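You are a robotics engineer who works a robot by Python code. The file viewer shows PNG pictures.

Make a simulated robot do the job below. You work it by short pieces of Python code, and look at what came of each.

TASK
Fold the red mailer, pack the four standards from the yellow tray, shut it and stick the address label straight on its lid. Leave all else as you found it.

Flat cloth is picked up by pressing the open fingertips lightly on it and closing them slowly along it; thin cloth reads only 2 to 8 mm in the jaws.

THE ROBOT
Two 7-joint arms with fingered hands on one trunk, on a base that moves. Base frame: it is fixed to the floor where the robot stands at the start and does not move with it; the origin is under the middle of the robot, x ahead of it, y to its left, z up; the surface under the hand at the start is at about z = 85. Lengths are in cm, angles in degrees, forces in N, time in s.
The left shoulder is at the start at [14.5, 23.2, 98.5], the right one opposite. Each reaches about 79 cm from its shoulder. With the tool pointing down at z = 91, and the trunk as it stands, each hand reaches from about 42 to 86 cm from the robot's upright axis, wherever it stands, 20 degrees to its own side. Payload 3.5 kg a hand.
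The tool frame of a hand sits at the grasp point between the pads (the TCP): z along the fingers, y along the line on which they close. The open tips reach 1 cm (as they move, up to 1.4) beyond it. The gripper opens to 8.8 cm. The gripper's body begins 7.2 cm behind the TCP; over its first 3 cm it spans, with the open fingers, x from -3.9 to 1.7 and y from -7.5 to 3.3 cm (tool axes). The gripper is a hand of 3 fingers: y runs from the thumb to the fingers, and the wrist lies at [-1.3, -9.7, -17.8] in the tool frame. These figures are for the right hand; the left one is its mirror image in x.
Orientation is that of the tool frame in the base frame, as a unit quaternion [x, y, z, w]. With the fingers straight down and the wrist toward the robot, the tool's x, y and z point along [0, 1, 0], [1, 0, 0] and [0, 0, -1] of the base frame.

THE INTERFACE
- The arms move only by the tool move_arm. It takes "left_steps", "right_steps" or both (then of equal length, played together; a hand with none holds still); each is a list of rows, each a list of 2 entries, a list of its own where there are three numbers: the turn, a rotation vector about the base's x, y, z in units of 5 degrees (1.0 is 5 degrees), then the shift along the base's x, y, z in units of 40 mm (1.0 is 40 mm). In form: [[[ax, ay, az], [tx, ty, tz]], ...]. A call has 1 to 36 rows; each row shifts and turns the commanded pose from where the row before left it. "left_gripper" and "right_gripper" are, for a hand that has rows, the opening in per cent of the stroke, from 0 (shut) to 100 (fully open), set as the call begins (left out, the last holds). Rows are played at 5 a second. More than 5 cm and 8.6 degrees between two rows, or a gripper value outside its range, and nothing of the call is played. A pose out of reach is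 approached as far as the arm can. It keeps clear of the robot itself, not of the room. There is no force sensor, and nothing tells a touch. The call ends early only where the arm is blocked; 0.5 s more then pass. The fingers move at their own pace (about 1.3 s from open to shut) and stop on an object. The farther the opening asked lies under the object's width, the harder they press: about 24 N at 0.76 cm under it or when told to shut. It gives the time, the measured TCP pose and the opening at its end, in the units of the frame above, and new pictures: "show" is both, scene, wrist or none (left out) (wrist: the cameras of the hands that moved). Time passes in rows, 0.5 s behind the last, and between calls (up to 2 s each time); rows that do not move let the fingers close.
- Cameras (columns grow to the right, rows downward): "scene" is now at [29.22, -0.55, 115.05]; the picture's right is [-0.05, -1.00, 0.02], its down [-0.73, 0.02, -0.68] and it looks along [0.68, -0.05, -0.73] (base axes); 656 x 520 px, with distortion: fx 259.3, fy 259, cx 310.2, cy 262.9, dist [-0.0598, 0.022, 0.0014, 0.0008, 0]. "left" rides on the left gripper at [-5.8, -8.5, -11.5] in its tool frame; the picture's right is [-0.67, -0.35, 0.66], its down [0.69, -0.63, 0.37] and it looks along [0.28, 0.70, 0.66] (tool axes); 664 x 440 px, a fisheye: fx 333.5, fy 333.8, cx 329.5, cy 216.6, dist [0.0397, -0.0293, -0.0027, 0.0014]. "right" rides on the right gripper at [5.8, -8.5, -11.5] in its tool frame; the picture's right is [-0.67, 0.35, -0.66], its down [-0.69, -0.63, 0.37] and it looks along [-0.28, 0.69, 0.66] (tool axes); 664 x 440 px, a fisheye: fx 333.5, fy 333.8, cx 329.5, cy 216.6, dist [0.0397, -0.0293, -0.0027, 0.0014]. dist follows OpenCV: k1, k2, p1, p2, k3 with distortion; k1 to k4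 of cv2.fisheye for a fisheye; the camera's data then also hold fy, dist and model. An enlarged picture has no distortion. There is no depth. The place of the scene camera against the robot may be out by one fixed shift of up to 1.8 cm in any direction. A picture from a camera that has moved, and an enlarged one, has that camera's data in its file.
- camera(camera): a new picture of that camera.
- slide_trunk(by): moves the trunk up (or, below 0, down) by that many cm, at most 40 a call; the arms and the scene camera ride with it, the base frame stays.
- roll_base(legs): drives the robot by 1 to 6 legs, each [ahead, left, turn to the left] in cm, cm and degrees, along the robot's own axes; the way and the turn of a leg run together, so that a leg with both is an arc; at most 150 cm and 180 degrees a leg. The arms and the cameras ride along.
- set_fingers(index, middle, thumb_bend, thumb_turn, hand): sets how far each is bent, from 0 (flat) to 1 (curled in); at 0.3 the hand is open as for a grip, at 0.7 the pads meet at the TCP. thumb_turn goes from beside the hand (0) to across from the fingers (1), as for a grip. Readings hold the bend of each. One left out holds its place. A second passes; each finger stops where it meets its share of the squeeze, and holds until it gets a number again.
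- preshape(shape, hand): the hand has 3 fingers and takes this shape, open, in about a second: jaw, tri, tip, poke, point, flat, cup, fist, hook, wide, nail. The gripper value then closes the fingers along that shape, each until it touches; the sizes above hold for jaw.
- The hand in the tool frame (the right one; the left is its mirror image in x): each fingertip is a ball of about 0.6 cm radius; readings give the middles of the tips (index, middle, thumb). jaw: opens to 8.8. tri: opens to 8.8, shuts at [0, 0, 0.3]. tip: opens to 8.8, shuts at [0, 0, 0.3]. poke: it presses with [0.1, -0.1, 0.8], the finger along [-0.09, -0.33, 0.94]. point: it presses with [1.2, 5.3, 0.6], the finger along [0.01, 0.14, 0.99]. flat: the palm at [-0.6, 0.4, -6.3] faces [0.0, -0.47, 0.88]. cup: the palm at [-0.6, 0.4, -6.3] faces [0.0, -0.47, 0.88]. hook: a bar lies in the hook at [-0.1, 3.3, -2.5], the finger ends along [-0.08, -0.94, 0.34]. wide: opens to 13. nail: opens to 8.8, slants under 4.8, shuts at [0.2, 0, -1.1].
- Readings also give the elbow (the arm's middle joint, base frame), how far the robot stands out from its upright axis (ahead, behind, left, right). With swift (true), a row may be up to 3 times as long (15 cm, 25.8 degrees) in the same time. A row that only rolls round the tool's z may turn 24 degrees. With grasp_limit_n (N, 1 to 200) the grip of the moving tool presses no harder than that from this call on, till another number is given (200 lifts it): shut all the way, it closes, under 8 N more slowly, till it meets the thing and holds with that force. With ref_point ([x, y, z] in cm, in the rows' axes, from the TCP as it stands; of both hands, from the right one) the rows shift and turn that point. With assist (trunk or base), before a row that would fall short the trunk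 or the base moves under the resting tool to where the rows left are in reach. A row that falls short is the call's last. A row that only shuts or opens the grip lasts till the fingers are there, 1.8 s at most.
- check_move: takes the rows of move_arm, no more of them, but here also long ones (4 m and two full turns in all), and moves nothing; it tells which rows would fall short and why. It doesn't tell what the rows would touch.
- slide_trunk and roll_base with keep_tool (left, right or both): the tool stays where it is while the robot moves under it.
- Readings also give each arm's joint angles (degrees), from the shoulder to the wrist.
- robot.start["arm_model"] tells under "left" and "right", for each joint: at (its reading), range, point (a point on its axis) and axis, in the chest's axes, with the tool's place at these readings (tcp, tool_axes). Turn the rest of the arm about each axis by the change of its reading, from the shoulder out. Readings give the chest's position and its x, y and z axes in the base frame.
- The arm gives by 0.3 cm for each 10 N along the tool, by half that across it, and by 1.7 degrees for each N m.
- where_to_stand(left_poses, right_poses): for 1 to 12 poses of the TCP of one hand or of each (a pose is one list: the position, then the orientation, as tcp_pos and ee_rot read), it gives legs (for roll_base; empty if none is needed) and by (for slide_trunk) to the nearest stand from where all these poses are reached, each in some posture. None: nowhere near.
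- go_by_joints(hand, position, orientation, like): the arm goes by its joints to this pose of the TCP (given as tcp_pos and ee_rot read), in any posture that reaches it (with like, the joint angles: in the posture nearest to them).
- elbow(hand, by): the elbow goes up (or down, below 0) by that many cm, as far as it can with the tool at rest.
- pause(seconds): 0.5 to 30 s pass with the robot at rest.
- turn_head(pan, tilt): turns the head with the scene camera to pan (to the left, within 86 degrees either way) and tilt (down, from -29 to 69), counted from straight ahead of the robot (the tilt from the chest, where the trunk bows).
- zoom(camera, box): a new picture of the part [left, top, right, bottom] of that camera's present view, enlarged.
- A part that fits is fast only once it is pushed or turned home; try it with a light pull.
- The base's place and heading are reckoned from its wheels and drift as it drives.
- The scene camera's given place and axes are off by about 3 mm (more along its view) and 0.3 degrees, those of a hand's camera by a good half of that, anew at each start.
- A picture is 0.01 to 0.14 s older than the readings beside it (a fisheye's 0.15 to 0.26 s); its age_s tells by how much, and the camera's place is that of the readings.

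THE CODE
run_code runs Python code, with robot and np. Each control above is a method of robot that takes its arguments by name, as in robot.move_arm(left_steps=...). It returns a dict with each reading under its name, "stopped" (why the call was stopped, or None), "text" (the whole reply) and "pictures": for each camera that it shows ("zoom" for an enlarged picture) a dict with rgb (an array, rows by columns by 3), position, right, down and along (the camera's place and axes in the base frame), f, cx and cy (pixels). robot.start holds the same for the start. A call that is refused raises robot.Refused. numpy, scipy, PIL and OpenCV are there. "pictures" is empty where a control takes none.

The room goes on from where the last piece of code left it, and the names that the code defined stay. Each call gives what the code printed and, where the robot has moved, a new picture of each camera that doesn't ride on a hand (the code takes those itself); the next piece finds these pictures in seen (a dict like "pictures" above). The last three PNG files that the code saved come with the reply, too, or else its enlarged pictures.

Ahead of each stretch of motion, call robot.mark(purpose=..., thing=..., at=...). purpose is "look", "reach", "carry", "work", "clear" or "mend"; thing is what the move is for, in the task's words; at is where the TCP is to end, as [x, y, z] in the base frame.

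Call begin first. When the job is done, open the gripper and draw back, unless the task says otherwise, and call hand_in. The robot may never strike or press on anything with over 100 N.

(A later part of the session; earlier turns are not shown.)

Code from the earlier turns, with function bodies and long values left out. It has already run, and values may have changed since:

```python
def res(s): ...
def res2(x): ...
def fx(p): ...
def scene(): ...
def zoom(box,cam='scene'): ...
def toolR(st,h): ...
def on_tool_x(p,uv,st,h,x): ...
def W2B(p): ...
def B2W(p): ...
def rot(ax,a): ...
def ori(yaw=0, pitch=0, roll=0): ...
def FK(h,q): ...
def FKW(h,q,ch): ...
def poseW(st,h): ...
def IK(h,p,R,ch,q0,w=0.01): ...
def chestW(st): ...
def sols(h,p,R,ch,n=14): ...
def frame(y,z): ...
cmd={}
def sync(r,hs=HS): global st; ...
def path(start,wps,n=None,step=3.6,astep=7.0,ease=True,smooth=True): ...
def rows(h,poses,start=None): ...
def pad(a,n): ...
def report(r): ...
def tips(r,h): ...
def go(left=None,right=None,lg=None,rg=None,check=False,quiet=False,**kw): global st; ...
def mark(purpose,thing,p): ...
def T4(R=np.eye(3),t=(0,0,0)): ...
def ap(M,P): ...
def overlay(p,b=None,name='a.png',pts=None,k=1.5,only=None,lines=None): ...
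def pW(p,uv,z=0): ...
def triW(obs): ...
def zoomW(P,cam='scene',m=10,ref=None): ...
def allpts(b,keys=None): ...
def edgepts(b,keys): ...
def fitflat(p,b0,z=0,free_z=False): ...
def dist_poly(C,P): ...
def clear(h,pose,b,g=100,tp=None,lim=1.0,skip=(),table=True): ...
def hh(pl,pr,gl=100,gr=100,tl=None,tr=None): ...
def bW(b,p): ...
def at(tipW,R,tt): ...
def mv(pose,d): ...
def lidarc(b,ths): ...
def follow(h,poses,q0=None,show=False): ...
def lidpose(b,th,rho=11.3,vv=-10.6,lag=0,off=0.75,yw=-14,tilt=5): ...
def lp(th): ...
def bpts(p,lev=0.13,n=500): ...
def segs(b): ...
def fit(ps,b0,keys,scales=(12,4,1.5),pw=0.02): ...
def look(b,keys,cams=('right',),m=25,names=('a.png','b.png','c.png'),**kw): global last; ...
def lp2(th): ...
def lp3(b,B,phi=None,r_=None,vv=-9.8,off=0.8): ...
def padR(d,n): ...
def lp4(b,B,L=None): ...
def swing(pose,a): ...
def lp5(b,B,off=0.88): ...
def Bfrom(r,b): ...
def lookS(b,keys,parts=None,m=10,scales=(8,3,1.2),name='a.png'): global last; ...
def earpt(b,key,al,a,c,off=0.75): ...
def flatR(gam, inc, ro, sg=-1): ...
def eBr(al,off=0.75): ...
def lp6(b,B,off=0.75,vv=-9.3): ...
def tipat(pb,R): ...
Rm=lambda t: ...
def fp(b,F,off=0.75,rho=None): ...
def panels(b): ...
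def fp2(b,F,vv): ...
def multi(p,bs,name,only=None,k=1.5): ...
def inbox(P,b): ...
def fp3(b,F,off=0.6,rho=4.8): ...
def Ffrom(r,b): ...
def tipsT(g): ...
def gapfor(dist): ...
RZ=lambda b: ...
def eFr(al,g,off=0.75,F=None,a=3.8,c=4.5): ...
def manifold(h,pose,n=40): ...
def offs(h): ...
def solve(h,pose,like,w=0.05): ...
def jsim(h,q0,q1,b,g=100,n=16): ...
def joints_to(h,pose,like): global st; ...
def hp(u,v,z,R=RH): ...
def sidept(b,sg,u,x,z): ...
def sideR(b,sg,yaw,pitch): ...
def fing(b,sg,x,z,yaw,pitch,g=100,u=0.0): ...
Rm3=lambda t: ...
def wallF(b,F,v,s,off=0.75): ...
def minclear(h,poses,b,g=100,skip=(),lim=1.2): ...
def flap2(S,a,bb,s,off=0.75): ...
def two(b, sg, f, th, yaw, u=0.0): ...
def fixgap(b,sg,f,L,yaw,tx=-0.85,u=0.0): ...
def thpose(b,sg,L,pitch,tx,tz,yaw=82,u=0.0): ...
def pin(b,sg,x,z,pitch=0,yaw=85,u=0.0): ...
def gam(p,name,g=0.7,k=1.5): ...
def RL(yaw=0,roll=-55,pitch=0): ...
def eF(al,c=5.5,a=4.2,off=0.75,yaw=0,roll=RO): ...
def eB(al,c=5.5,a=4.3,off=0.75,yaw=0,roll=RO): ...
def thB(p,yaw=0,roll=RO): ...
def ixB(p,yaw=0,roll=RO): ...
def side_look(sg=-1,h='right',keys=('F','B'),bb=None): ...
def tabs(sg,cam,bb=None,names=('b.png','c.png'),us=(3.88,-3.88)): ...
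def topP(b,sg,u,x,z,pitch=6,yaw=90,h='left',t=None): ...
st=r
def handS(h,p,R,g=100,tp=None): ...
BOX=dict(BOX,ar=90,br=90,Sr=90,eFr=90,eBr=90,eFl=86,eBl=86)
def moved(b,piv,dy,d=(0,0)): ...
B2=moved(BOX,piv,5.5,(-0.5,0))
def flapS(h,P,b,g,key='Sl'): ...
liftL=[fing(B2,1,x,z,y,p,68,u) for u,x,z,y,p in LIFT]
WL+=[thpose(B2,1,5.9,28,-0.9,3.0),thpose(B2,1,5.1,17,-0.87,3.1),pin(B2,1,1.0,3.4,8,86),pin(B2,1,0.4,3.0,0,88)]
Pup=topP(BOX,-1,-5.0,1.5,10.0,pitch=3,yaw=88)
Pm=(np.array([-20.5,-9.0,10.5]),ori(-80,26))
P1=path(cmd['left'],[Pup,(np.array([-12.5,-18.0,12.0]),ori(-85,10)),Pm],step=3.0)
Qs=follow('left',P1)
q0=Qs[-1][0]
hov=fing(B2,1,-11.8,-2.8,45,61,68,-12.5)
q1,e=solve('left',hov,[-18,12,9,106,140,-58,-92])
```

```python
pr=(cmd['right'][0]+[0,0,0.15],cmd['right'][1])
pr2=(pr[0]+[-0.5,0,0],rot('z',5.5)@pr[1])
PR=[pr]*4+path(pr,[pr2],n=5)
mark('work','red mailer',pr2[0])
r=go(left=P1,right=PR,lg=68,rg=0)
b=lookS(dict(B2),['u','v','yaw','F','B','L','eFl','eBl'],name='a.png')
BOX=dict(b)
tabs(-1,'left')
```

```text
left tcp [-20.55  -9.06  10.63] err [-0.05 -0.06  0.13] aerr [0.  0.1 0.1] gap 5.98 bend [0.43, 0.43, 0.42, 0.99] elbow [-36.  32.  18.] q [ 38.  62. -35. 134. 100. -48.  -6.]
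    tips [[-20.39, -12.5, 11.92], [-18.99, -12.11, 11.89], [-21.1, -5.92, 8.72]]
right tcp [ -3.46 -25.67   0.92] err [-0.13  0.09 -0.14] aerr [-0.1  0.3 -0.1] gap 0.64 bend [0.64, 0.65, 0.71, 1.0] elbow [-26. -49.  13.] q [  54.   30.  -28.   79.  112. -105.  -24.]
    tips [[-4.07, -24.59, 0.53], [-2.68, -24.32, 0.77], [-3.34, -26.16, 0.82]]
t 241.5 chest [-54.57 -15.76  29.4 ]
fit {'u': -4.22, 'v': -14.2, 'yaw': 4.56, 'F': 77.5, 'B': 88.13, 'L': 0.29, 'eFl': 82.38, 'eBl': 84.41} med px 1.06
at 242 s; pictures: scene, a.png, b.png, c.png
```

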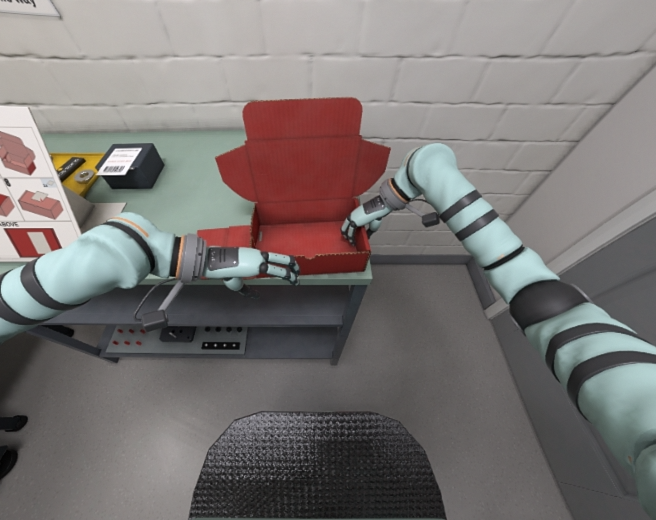

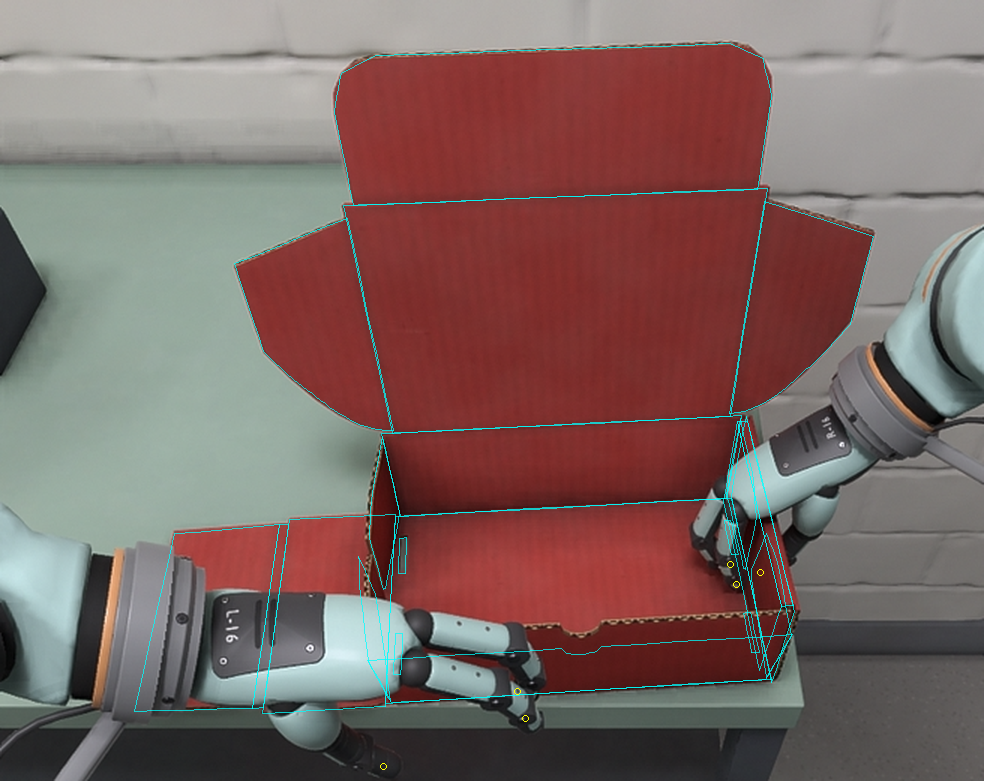

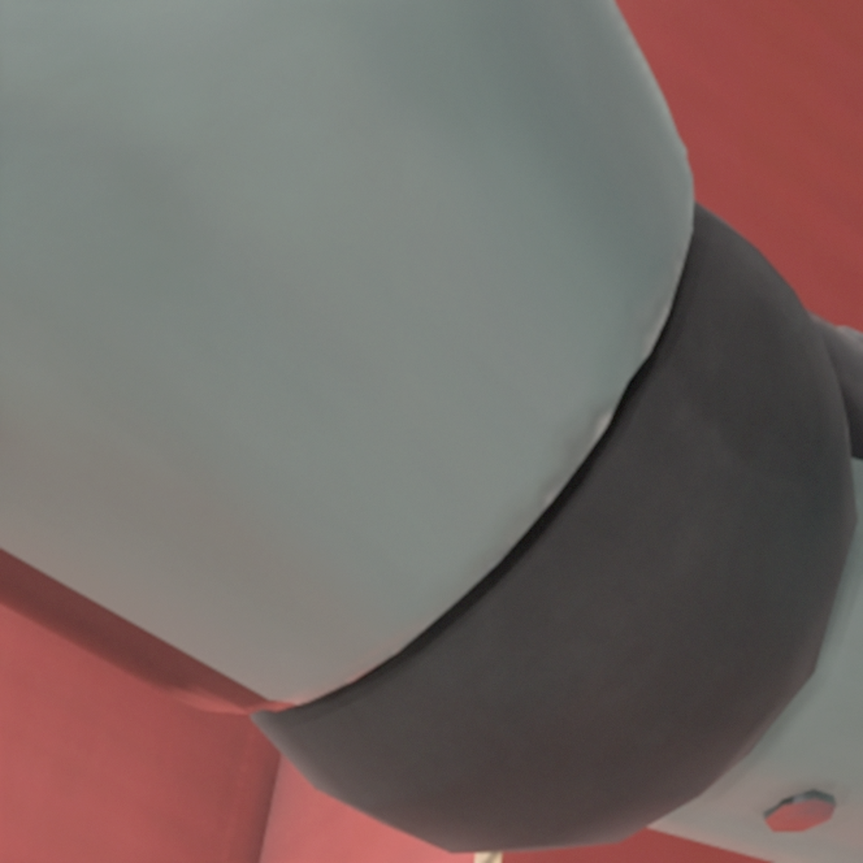

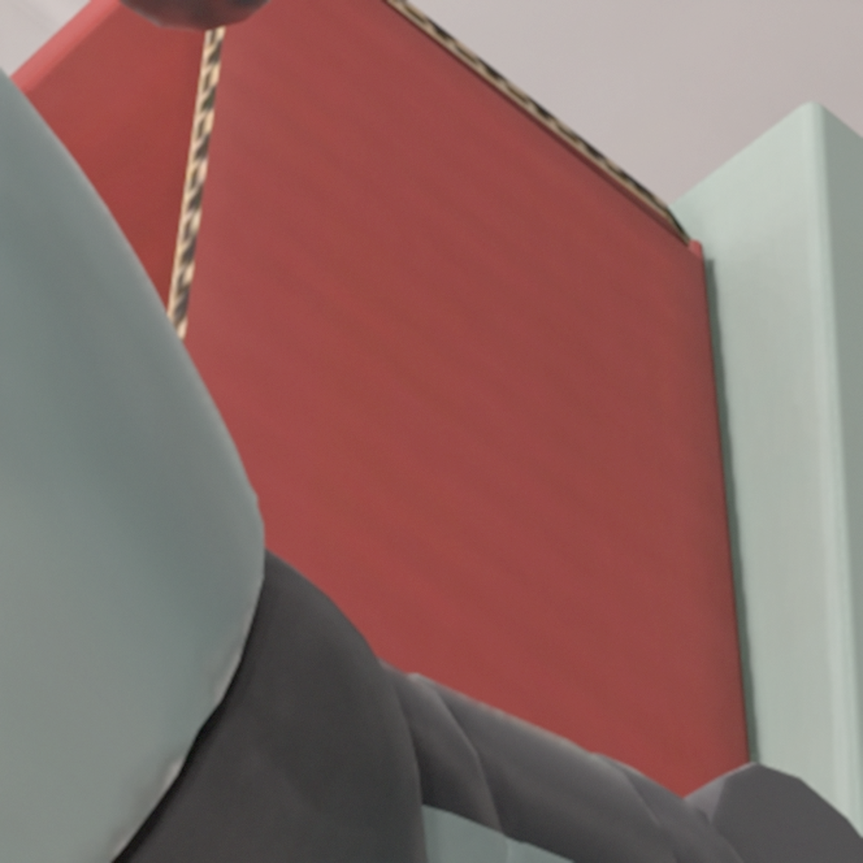

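```python
BOX=dict(BOX,F=89,eFl=85,eBl=85)
mark('reach','left side wall of the red mailer',hov[0])
r=joints_to('left',hov,q1)
pr2=(cmd['right'][0]+[-0.7,0,0],rot('z',3.5)@cmd['right'][1])
mark('work','red mailer',pr2[0])
r=go(right=path(cmd['right'],[pr2],n=4))
b=lookS(dict(BOX,u=-5.5,yaw=7.5),['u','v','yaw','F','B','L','eFl','eBl'],name='a.png')
print(panels(b)['bl'].round(1))
overlay(robot.camera(camera='left')['pictures']['left'],b,'b.png',tips(st,'left'))
```

```text
left tcp [-22.31   8.15  -6.03] err [0.05 0.06 0.05] aerr [0.  0.  0.1] gap 6.0 bend [0.43, 0.43, 0.42, 0.99] elbow [-64.  14.   2.] q [-23.  11.  10. 106. 142. -63. -93.]
    tips [[-20.93, 6.55, -3.01], [-20.15, 7.77, -3.11], [-23.51, 9.07, -9.42]]
right tcp [ -3.52 -25.64   0.97] err [-0.18  0.13 -0.09] aerr [-0.1  0.3 -0.1] gap 0.68 bend [0.64, 0.65, 0.72, 1.0] elbow [-26. -49.  13.] q [  54.   30.  -28.   79.  112. -105.  -24.]
    tips [[-4.25, -24.61, 0.6], [-2.73, -24.21, 0.79], [-3.39, -26.13, 0.87]]
t 243.5 chest [-54.65 -15.95  29.24]
left tcp [-22.3    8.1   -6.01] err [0.06 0.01 0.07] aerr [0.1 0.1 0. ] gap 6.0 bend [0.43, 0.43, 0.42, 0.99] elbow [-65.  14.   2.] q [-22.  11.  10. 107. 142. -63. -93.]
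    tips [[-20.91, 6.5, -3.0], [-20.13, 7.71, -3.1], [-23.5, 9.03, -9.4]]
right tcp [ -4.12 -25.68   1.06] err [-0.09  0.09 -0.  ] aerr [ 0.   0.  -0.1] gap 0.68 bend [0.64, 0.65, 0.72, 1.0] elbow [-26. -50.  13.] q [  54.   30.  -28.   79.  114. -107.  -26.]
    tips [[-4.92, -24.69, 0.69], [-3.43, -24.2, 0.89], [-3.97, -26.16, 0.96]]
t 244.6 chest [-54.68 -15.97  29.24]
fit {'u': -6.44, 'v': -14.29, 'yaw': 11.46, 'F': 90.67, 'B': 87.32, 'L': 1.05, 'eFl': 83.09, 'eBl': 85.12} med px 0.82
[[-17.3   3.2  -0.3]
 [-18.3   9.9  -0.3]
 [ -4.9  12.7  -0.3]
 [ -3.3   6.   -0.3]]
at 245 s; pictures: scene, a.png, b.png
```

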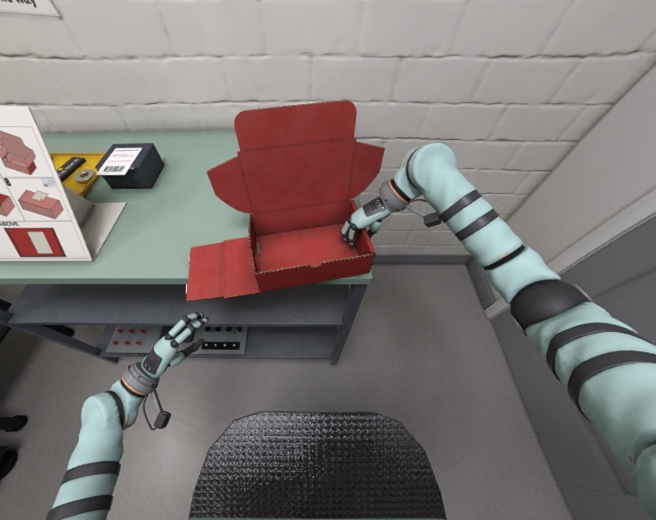

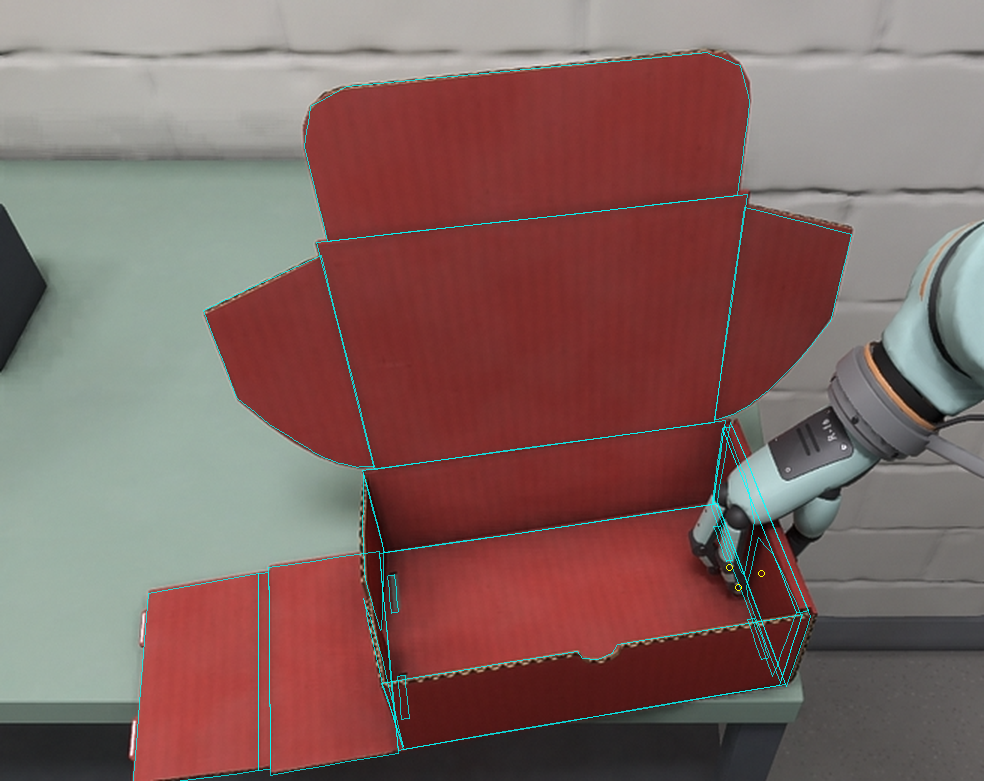

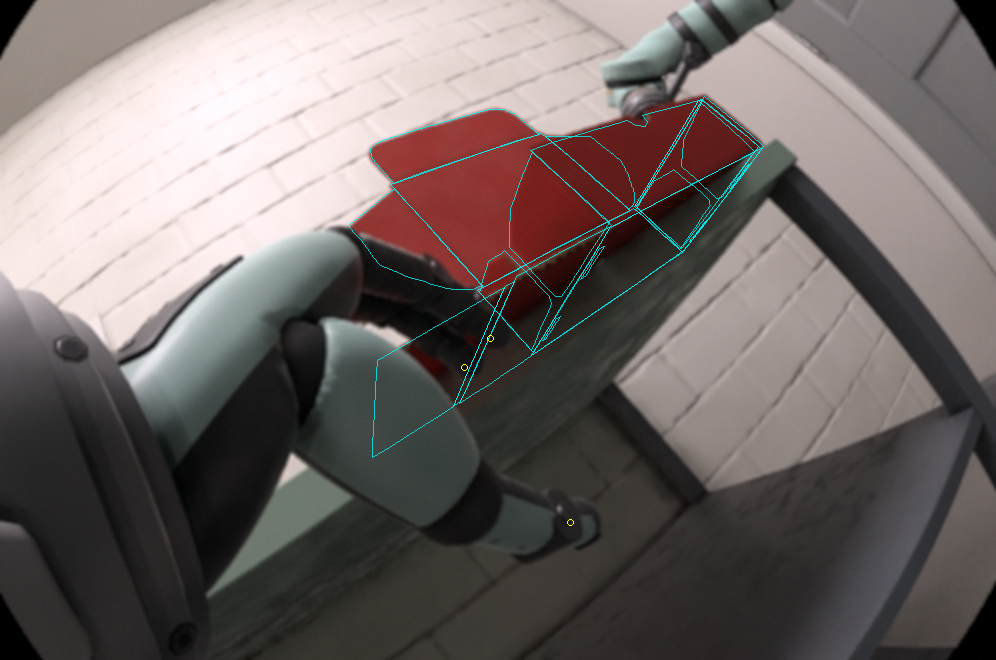

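```python
BOX=dict(b)
LIFT=[(-4.6,-12.2,-3.9,48,62),(-4.4,-12.2,-1.5,48,62),(-4.1,-12.0,1.0,49,62),(-3.4,-11.5,3.0,52,62),(-2.6,-10.5,5.2,56,61),(-1.8,-8.9,7.5,63,60),(-1.0,-6.3,9.4,71,60),(-0.4,-3.5,10.6,78,61),(0,-1.0,11.1,81,62)]
liftL=[fing(BOX,1,x,z,y,p,68,u) for u,x,z,y,p in LIFT]
for P,w in zip(liftL,LIFT):
    print(w,flapS('left',P,BOX,68),{k:v for k,v in clear('left',P,BOX,68,lim=1.5).items() if 'table' in k})
Rh=sideR(BOX,-1,90,8)
hold=(bW(BOX,[0.3,-3.8,0.95]),Rh)
print(inbox(hold[0]+tipsT(70)@Rh.T,BOX))
c0=cmd['right']
W=[(c0[0]+[0,0,4.0],c0[1]),(bW(BOX,[0.2,-10.5,9.3]),sideR(BOX,-1,89,3)),(bW(BOX,[0.3,-6.0,9.3]),sideR(BOX,-1,90,6)),(bW(BOX,[0.3,-3.9,5.5]),Rh),(bW(BOX,[0.3,-3.8,1.3]),Rh)]
PR=[c0]+path(c0,W,step=3.0)
print(len(PR),minclear('right',PR[1:],BOX,70,skip=('base',)))
PLa=path(cmd['left'],[liftL[0]],n=6)
print(minclear('left',PLa,BOX,68))
```

```text
(-4.6, -12.2, -3.9, 48, 62) None {}
(-4.4, -12.2, -1.5, 48, 62) (np.float64(5.0), ['idx/bl', 'mid/bl']) {}
(-4.1, -12.0, 1.0, 49, 62) (np.float64(15.0), ['idx/bl']) {}
(-3.4, -11.5, 3.0, 52, 62) (np.float64(23.0), ['idx/bl']) {}
(-2.6, -10.5, 5.2, 56, 61) (np.float64(32.0), ['idx/bl']) {}
(-1.8, -8.9, 7.5, 63, 60) (np.float64(43.0), ['idx/bl']) {}
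(-1.0, -6.3, 9.4, 71, 60) (np.float64(57.0), ['idx/bl', 'idxtip/bl']) {}
(-0.4, -3.5, 10.6, 78, 61) (np.float64(72.0), ['idxtip/bl']) {}
(0, -1.0, 11.1, 81, 62) (np.float64(84.0), ['idxtip/bl']) {}
[[-0.2  -0.12  1.18]
 [ 1.22 -0.07  1.13]
 [ 0.3  -7.5   0.24]]
10 {'thtip/ar': (1.02, 4), 'thtip/br': (1.02, 4), 'idxtip/table': (1.08, 8), 'midtip/table': (1.03, 8), 'th/table': (0.79, 8), 'thtip/table': (0.12, 8)}
{'mid/bl': (0.6, 3), 'idx/bl': (0.9, 4)}
at 245 s; pictures: none, as the robot has not moved
```

```python
Rh=RZ(BOX)@ori(90,0,-5)
print(inbox(bW(BOX,[0.5,-3.8,1.0])+tipsT(70)@Rh.T,BOX))
W=[(c0[0]+[0,0,4.0],c0[1]),(bW(BOX,[0.2,-10.5,9.3]),RZ(BOX)@ori(89,0,-2)),(bW(BOX,[0.3,-6.0,9.3]),Rh),(bW(BOX,[0.5,-3.9,5.5]),Rh),(bW(BOX,[0.5,-3.8,1.5]),Rh)]
PR=[c0]+path(c0,W,step=3.0); PR+=path(PR[-1],[(bW(BOX,[0.5,-3.8,0.0]),Rh)],n=2)
print(len(PR),minclear('right',PR[1:-2],BOX,70,skip=('base',)))
liftL[0]=fing(BOX,1,-12.2,-4.0,48,62,68,-4.6)
PLa=[cmd['left']]*5+path(cmd['left'],[mv(liftL[0],[-2.5,0,-0.3]),liftL[0]],n=6)
mark('reach','base of the red mailer',PR[-1][0])
r=go(left=PLa,right=PR,rg=70,grasp_limit_n=200)
b=lookS(dict(BOX),['u','v','yaw','F','B','L','eFl','eBl'],name='a.png')
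Z=zoomW(np.array([bW(b,[u,-v,z]) for u in (-7.5,7.5) for v in (8,12) for z in (0,7.5)]),m=5); gam(Z,'b.png',0.7)
overlay(robot.camera(camera='right')['pictures']['right'],b,'c.png',tips(st,'right'))
```

```text
[[ 0.03 -0.12  0.67]
 [ 1.45 -0.08  0.75]
 [ 0.52 -7.56  0.81]]
12 {'idx/table': (1.15, 8), 'idxtip/table': (0.72, 8), 'midtip/table': (0.8, 8), 'thtip/table': (0.84, 8)}
left tcp [-17.4    9.04  -7.2 ] err [-0.04  0.03  0.11] aerr [0.  0.2 0. ] gap 6.0 bend [0.43, 0.43, 0.42, 0.99] elbow [-59.  15.   1.] q [-13.  12.  11.  97. 142. -63. -93.]
    tips [[-16.05, 7.48, -4.15], [-15.27, 8.7, -4.26], [-18.58, 9.92, -10.61]]
right tcp [ -5.21 -17.68   0.71] err [-0.01  0.24  0.98] aerr [0.6 0.1 0.1] gap 5.94 bend [0.43, 0.42, 0.43, 0.99] elbow [-25. -45.  12.] q [  54.   21.  -30.   81.  103. -101.  -26.]
    tips [[-6.41, -14.27, 0.39], [-5.08, -13.82, 0.57], [-4.47, -21.39, 0.59]]
t 249.5 chest [-54.91 -15.87  29.37]
fit {'u': -6.5, 'v': -14.4, 'yaw': 10.99, 'F': 90.9, 'B': 88.74, 'L': -0.49, 'eFl': 83.18, 'eBl': 84.66} med px 0.9
at 249 s; pictures: scene, a.png, b.png, c.png
```

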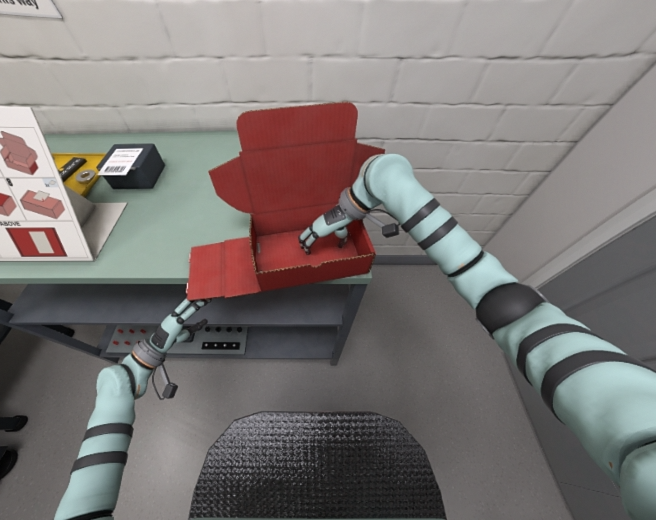

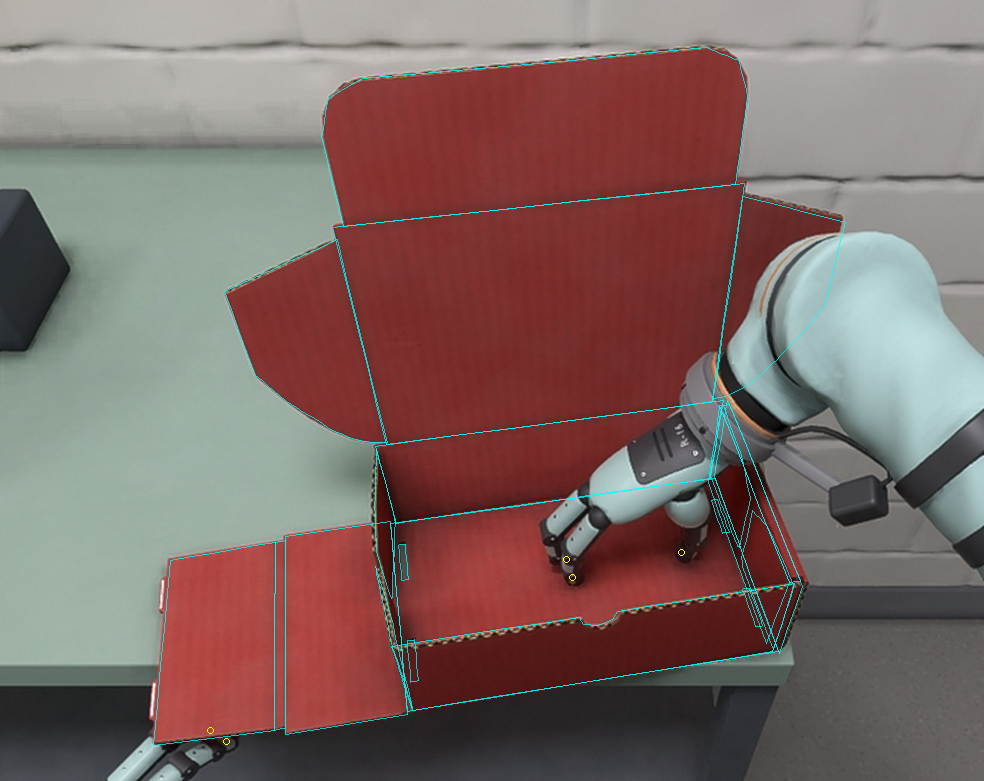

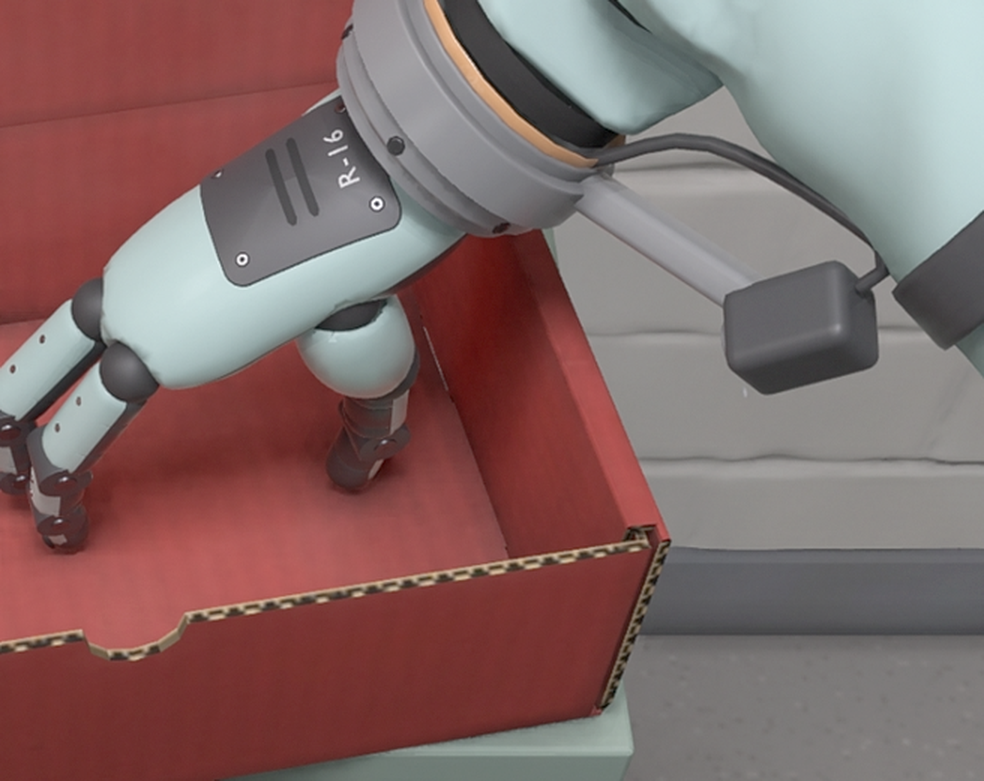

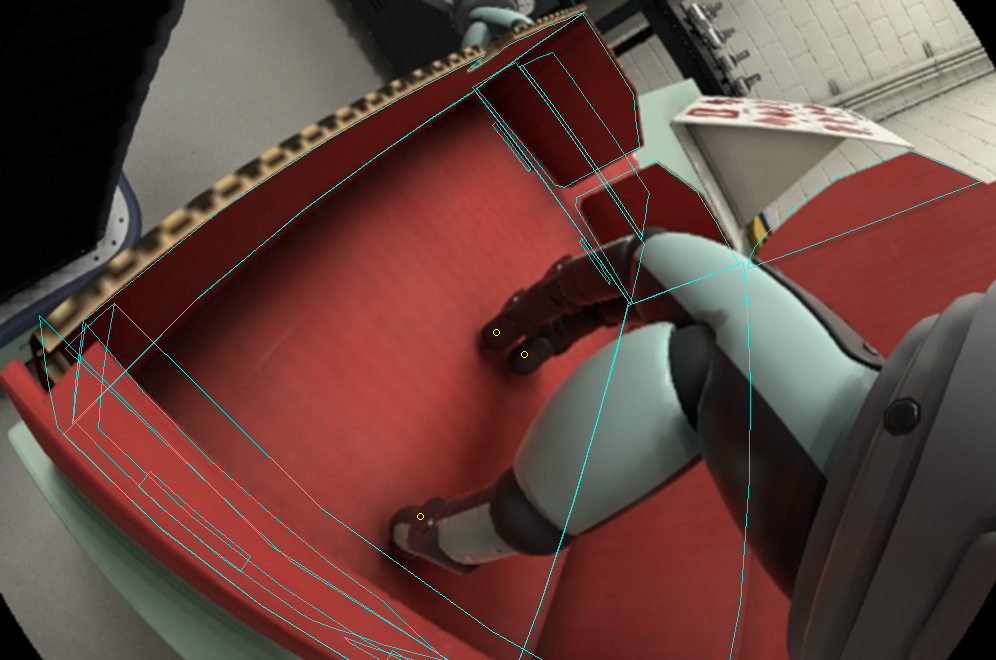

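```python
BOX=dict(b)
liftL=[fing(BOX,1,x,z,y,p,68,u) for u,x,z,y,p in LIFT]
WL=[]
for ps,s in ((28,3.5),(45,3.9),(60,4.1),(75,4.3),(90,4.4),(105,4.4)):
    f=flap2(89.5,ps/2,ps/2,s)
    if ps==28: P=fing(BOX,1,f[0],f[1],82,62,68)
    else: P,g,pitch=fixgap(BOX,1,f,7.25,82,u=-0.1)
    WL.append(P)
PA=path(cmd['left'],liftL[1:],step=2.2,astep=6,ease=False); PBb=path(liftL[-1],WL,step=1.3,astep=5,ease=False)
PP=PA+PBb; print(len(PA),len(PBb),min(hh(P,poseW(st,'right'),68,70)[0] for P in PP))
mark('work','left side wall of the red mailer',PP[-1][0])
r=go(left=PP)
b=lookS(dict(BOX,Sl=89,al=45,bl=58,eFl=92,eBl=92),['u','v','yaw','F','B','L','bl'],name='a.png')
t=inbox(tips(st,'left'),b); print(np.c_[t[:,0],11.48-t[:,1],t[:,2]].round(2))
overlay(robot.camera(camera='left')['pictures']['left'],b,'b.png',tips(st,'left'))
overlay(zoom([270,0,480,210],'right'),b,'c.png',tips(st,'left'),only=['bl','al','F','B'])
```

```text
11 9 5.2
left tcp [-8.63 -4.81  4.93] err [-0.07  0.19 -0.01] aerr [-0.4 -0.  -0.1] gap 6.0 bend [0.43, 0.42, 0.42, 0.99] elbow [-37.  27.   9.] q [ 28.  45. -22. 106. 116. -54. -39.]
    tips [[-8.05, -7.89, 6.86], [-6.84, -7.4, 6.88], [-9.51, -2.2, 2.44]]
right tcp [ -5.44 -17.76   0.53] err [-0.24  0.16  0.8 ] aerr [ 0.7  0.1 -0. ] gap 5.93 bend [0.43, 0.43, 0.43, 0.99] elbow [-25. -45.  11.] q [  54.   22.  -30.   82.  103. -101.  -26.]
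    tips [[-6.52, -14.33, 0.23], [-5.25, -14.04, 0.42], [-4.57, -21.45, 0.28]]
t 254.0 chest [-54.79 -15.97  29.27]
fit {'u': -6.52, 'v': -14.6, 'yaw': 11.96, 'F': 90.03, 'B': 86.33, 'L': 2.46, 'bl': 54.39} med px 1.02
[[-0.11  4.59  7.13]
 [ 1.18  4.37  7.15]
 [-0.36 -1.27  2.71]]
at 254 s; pictures: scene, a.png, b.png, c.png
```

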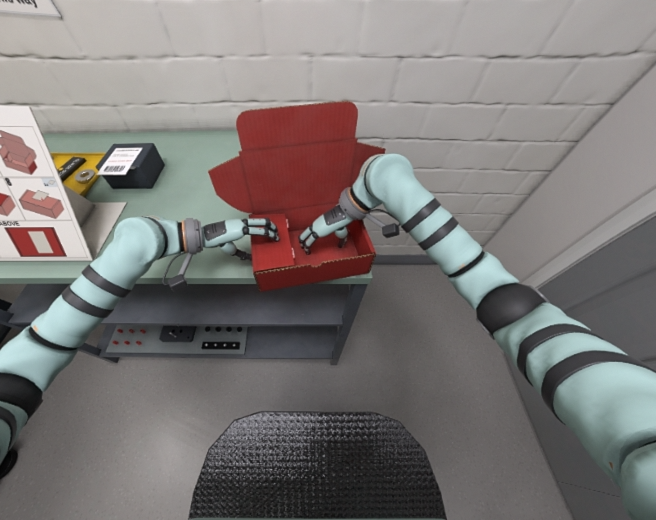

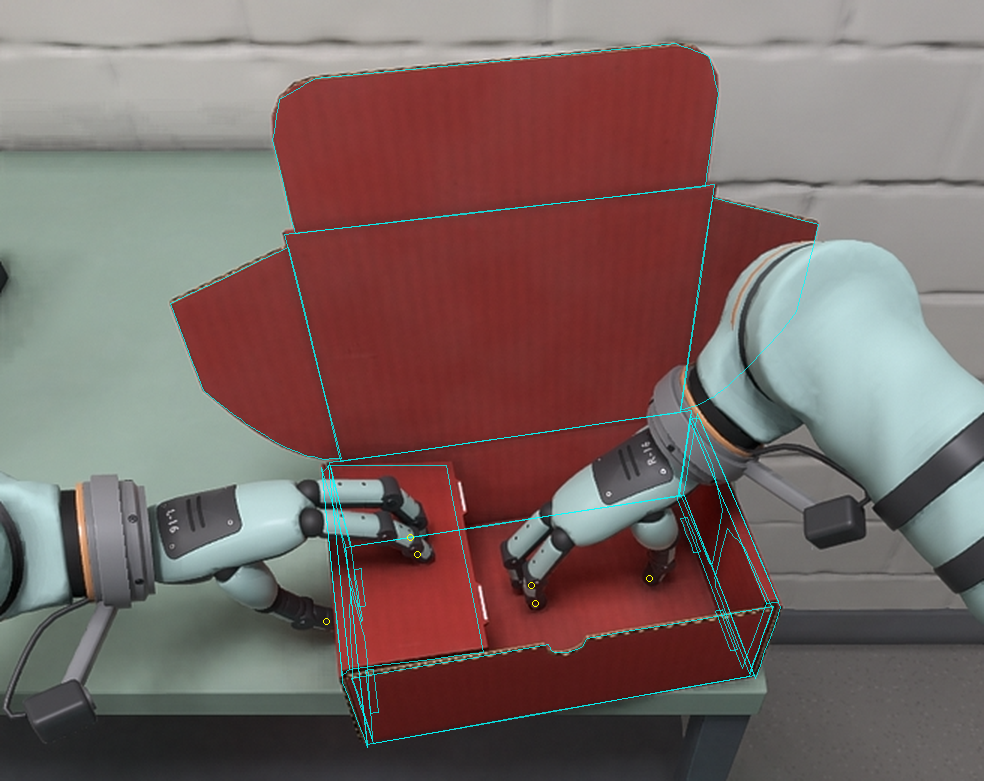

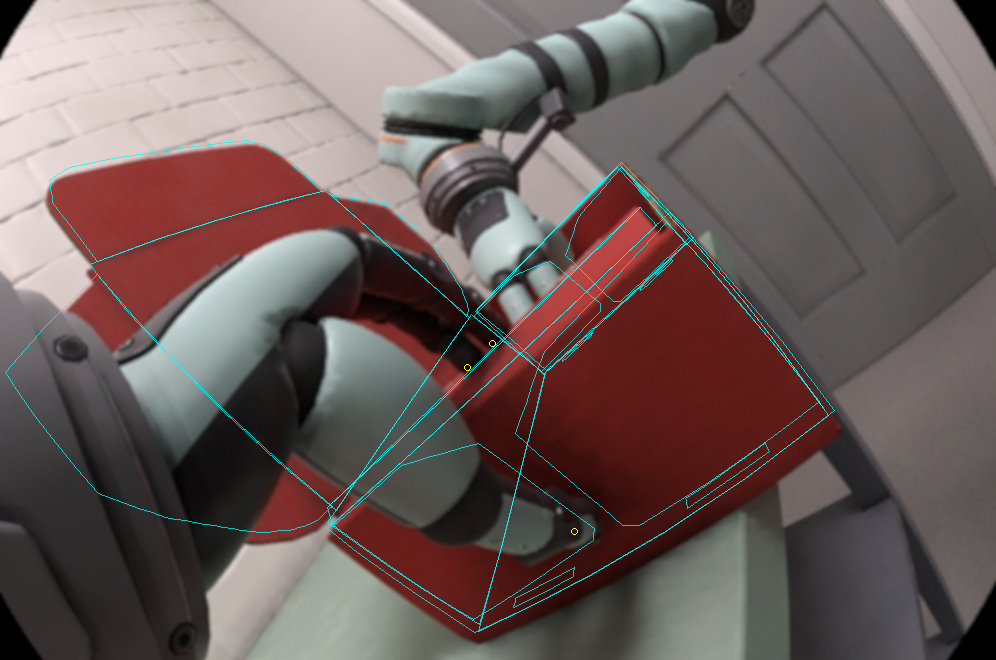

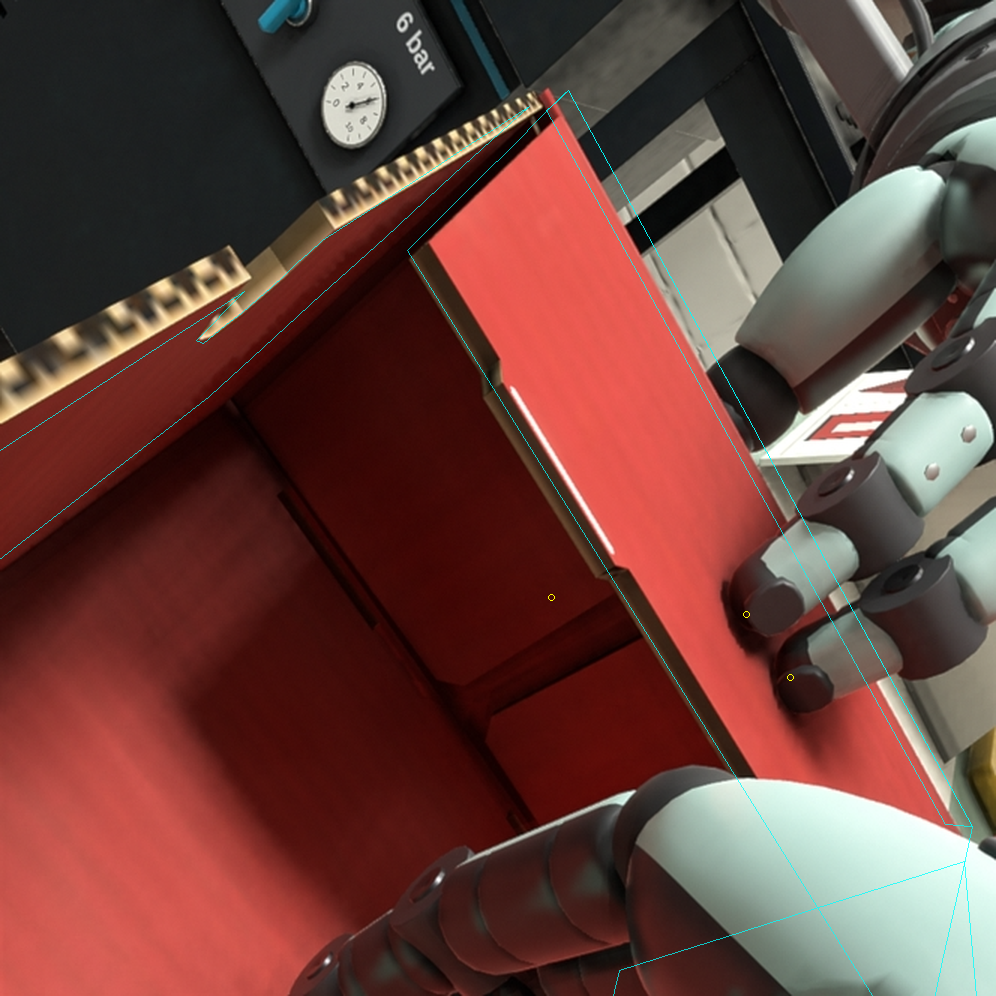

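```python
BOX=dict(b,v=-14.5,yaw=11.8,B=87.5,L=1)
p0=inbox(cmd['left'][0],BOX); print(11.48-p0[1],p0[2],p0[0])
Pf=pin(BOX,1,0.45,3.0,0,88,0.4)
PB=path(cmd['left'],[pin(BOX,1,1.3,4.0,19,85,0.2),Pf],n=7)
print([hh(P,poseW(st,'right'),40,70)[0] for P in PB], minclear('left',PB,BOX,30,skip=('bl','al','Sl','eFl','eBl')))
mark('work','left inner wall of the red mailer',Pf[0])
r=go(left=PB+[Pf]*3,lg=9,grasp_limit_n=10)
b=lookS(dict(BOX,al=63,bl=115),['u','v','yaw','F','B','L'],name='a.png')
t=inbox(tips(st,'left'),b); print(np.c_[t[:,0],11.48-t[:,1],t[:,2]].round(2))
tabs(1,'right',b)
```

```text
1.7648640778228444 5.212320417858285 -0.053681134681868
[np.float64(5.7), np.float64(5.6), np.float64(5.5), np.float64(5.3), np.float64(5.3), np.float64(5.3), np.float64(5.3)] {}
left tcp [-8.43 -3.81  2.7 ] err [-0.05 -0.19 -0.03] aerr [0.1 0.1 0. ] gap 2.64 bend [0.58, 0.57, 0.61, 1.0] elbow [-29.  27.  19.] q [ 54.  53. -46. 104. 105. -74.  -5.]
    tips [[-8.43, -5.85, 2.38], [-7.01, -5.71, 2.41], [-8.8, -2.5, 2.57]]
right tcp [ -5.43 -17.79   0.53] err [-0.24  0.13  0.8 ] aerr [ 0.6  0.1 -0.1] gap 5.93 bend [0.43, 0.43, 0.44, 1.0] elbow [-25. -45.  11.] q [  54.   22.  -30.   82.  103. -101.  -26.]
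    tips [[-6.52, -14.36, 0.22], [-5.25, -14.08, 0.41], [-4.57, -21.49, 0.29]]
t 256.5 chest [-54.71 -15.94  29.39]
fit {'u': -6.51, 'v': -14.54, 'yaw': 11.68, 'F': 90.85, 'B': 86.39, 'L': 2.49} med px 1.19
[[-0.12  2.58  2.65]
 [ 1.3   2.73  2.68]
 [ 0.19 -0.77  2.84]]
at 256 s; pictures: scene, a.png, b.png, c.png
```

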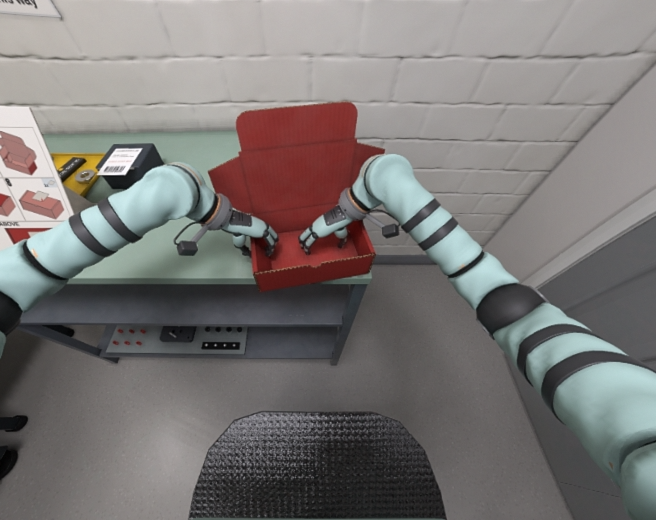

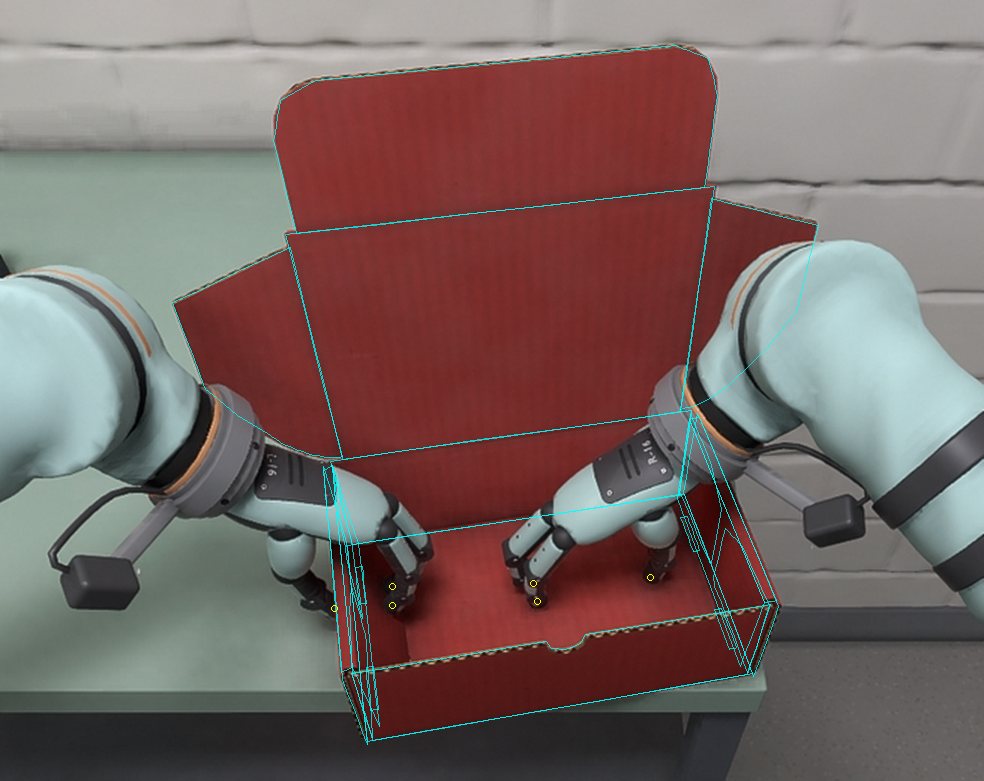

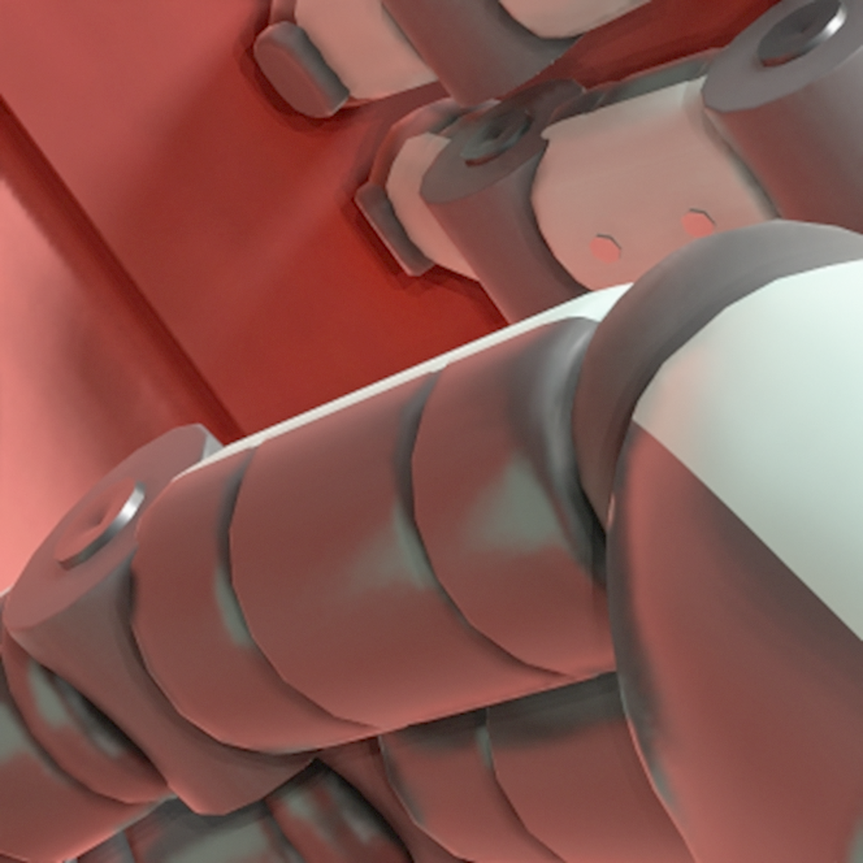

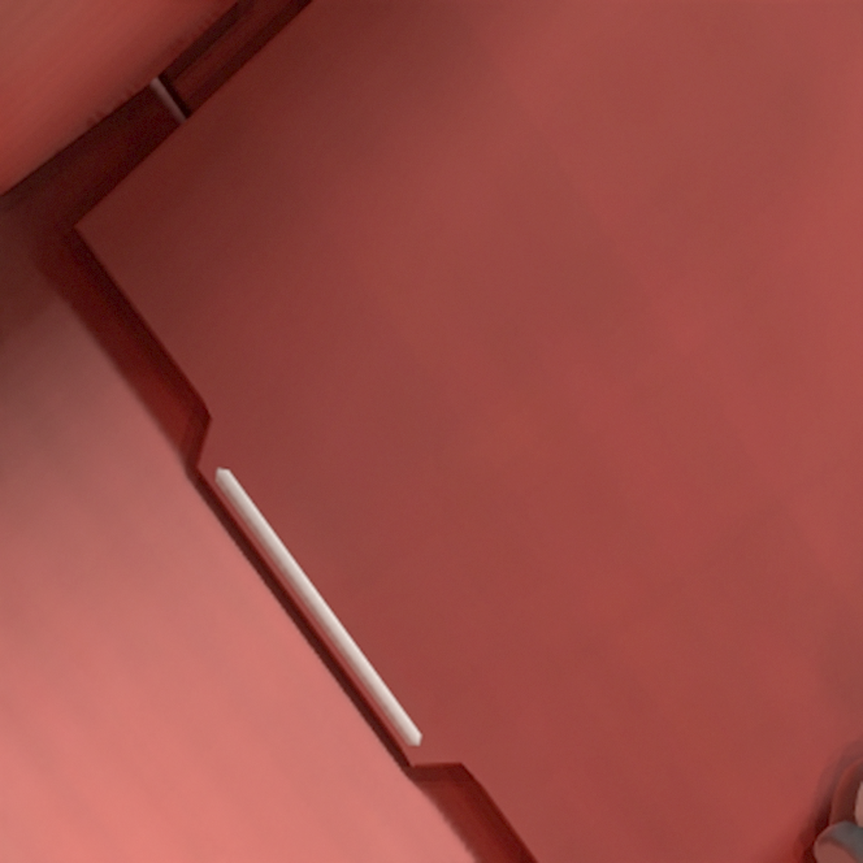

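```python
BOX=dict(b)
r=go(left=path(cmd['left'],[pin(BOX,1,0.5,1.6,0,89,0.4)],n=2),quiet=True)
Pf=pin(BOX,1,0.4,1.9,0,89,0.4)
r=go(left=path(cmd['left'],[Pf],n=3)+[Pf]*2,lg=4,grasp_limit_n=200)
b=lookS(dict(BOX,al=80,bl=100),['u','v','yaw','F','B','L'],name='a.png')
t=inbox(tips(st,'left'),b); print(np.c_[t[:,0],11.48-t[:,1],t[:,2]].round(2))
tabs(1,'right',b,names=('c.png',),us=(-3.88,))
Q=np.array([bW(b,[u,v,z]) for u in (-7.5,-4) for v in (12,9) for z in (5.5,8.5)]); gam(zoomW(Q,m=8),'b.png',0.8)
```

```text
left tcp [-8.35 -3.79  2.32] err [ 0.01 -0.19  0.69] aerr [-0.6 -0.3  0.2] gap 2.33 bend [0.61, 0.6, 0.61, 1.0] elbow [-29.  27.  18.] q [ 54.  52. -46. 103. 106. -73.  -8.]
    tips [[-8.42, -5.61, 2.2], [-7.06, -5.3, 2.1], [-8.76, -2.53, 2.05]]
right tcp [ -5.48 -17.83   0.67] err [-0.28  0.09  0.94] aerr [ 0.5  0.1 -0.2] gap 5.93 bend [0.42, 0.43, 0.44, 1.0] elbow [-25. -45.  11.] q [  54.   22.  -30.   81.  103. -101.  -26.]
    tips [[-6.56, -14.4, 0.36], [-5.29, -14.12, 0.54], [-4.62, -21.53, 0.44]]
t 258.5 chest [-54.93 -15.98  29.31]
fit {'u': -6.52, 'v': -14.59, 'yaw': 11.81, 'F': 90.82, 'B': 86.14, 'L': 2.79} med px 1.22
[[-0.02  2.3   2.47]
 [ 1.37  2.28  2.37]
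 [ 0.27 -0.78  2.32]]
at 259 s; pictures: scene, a.png, c.png, b.png
```

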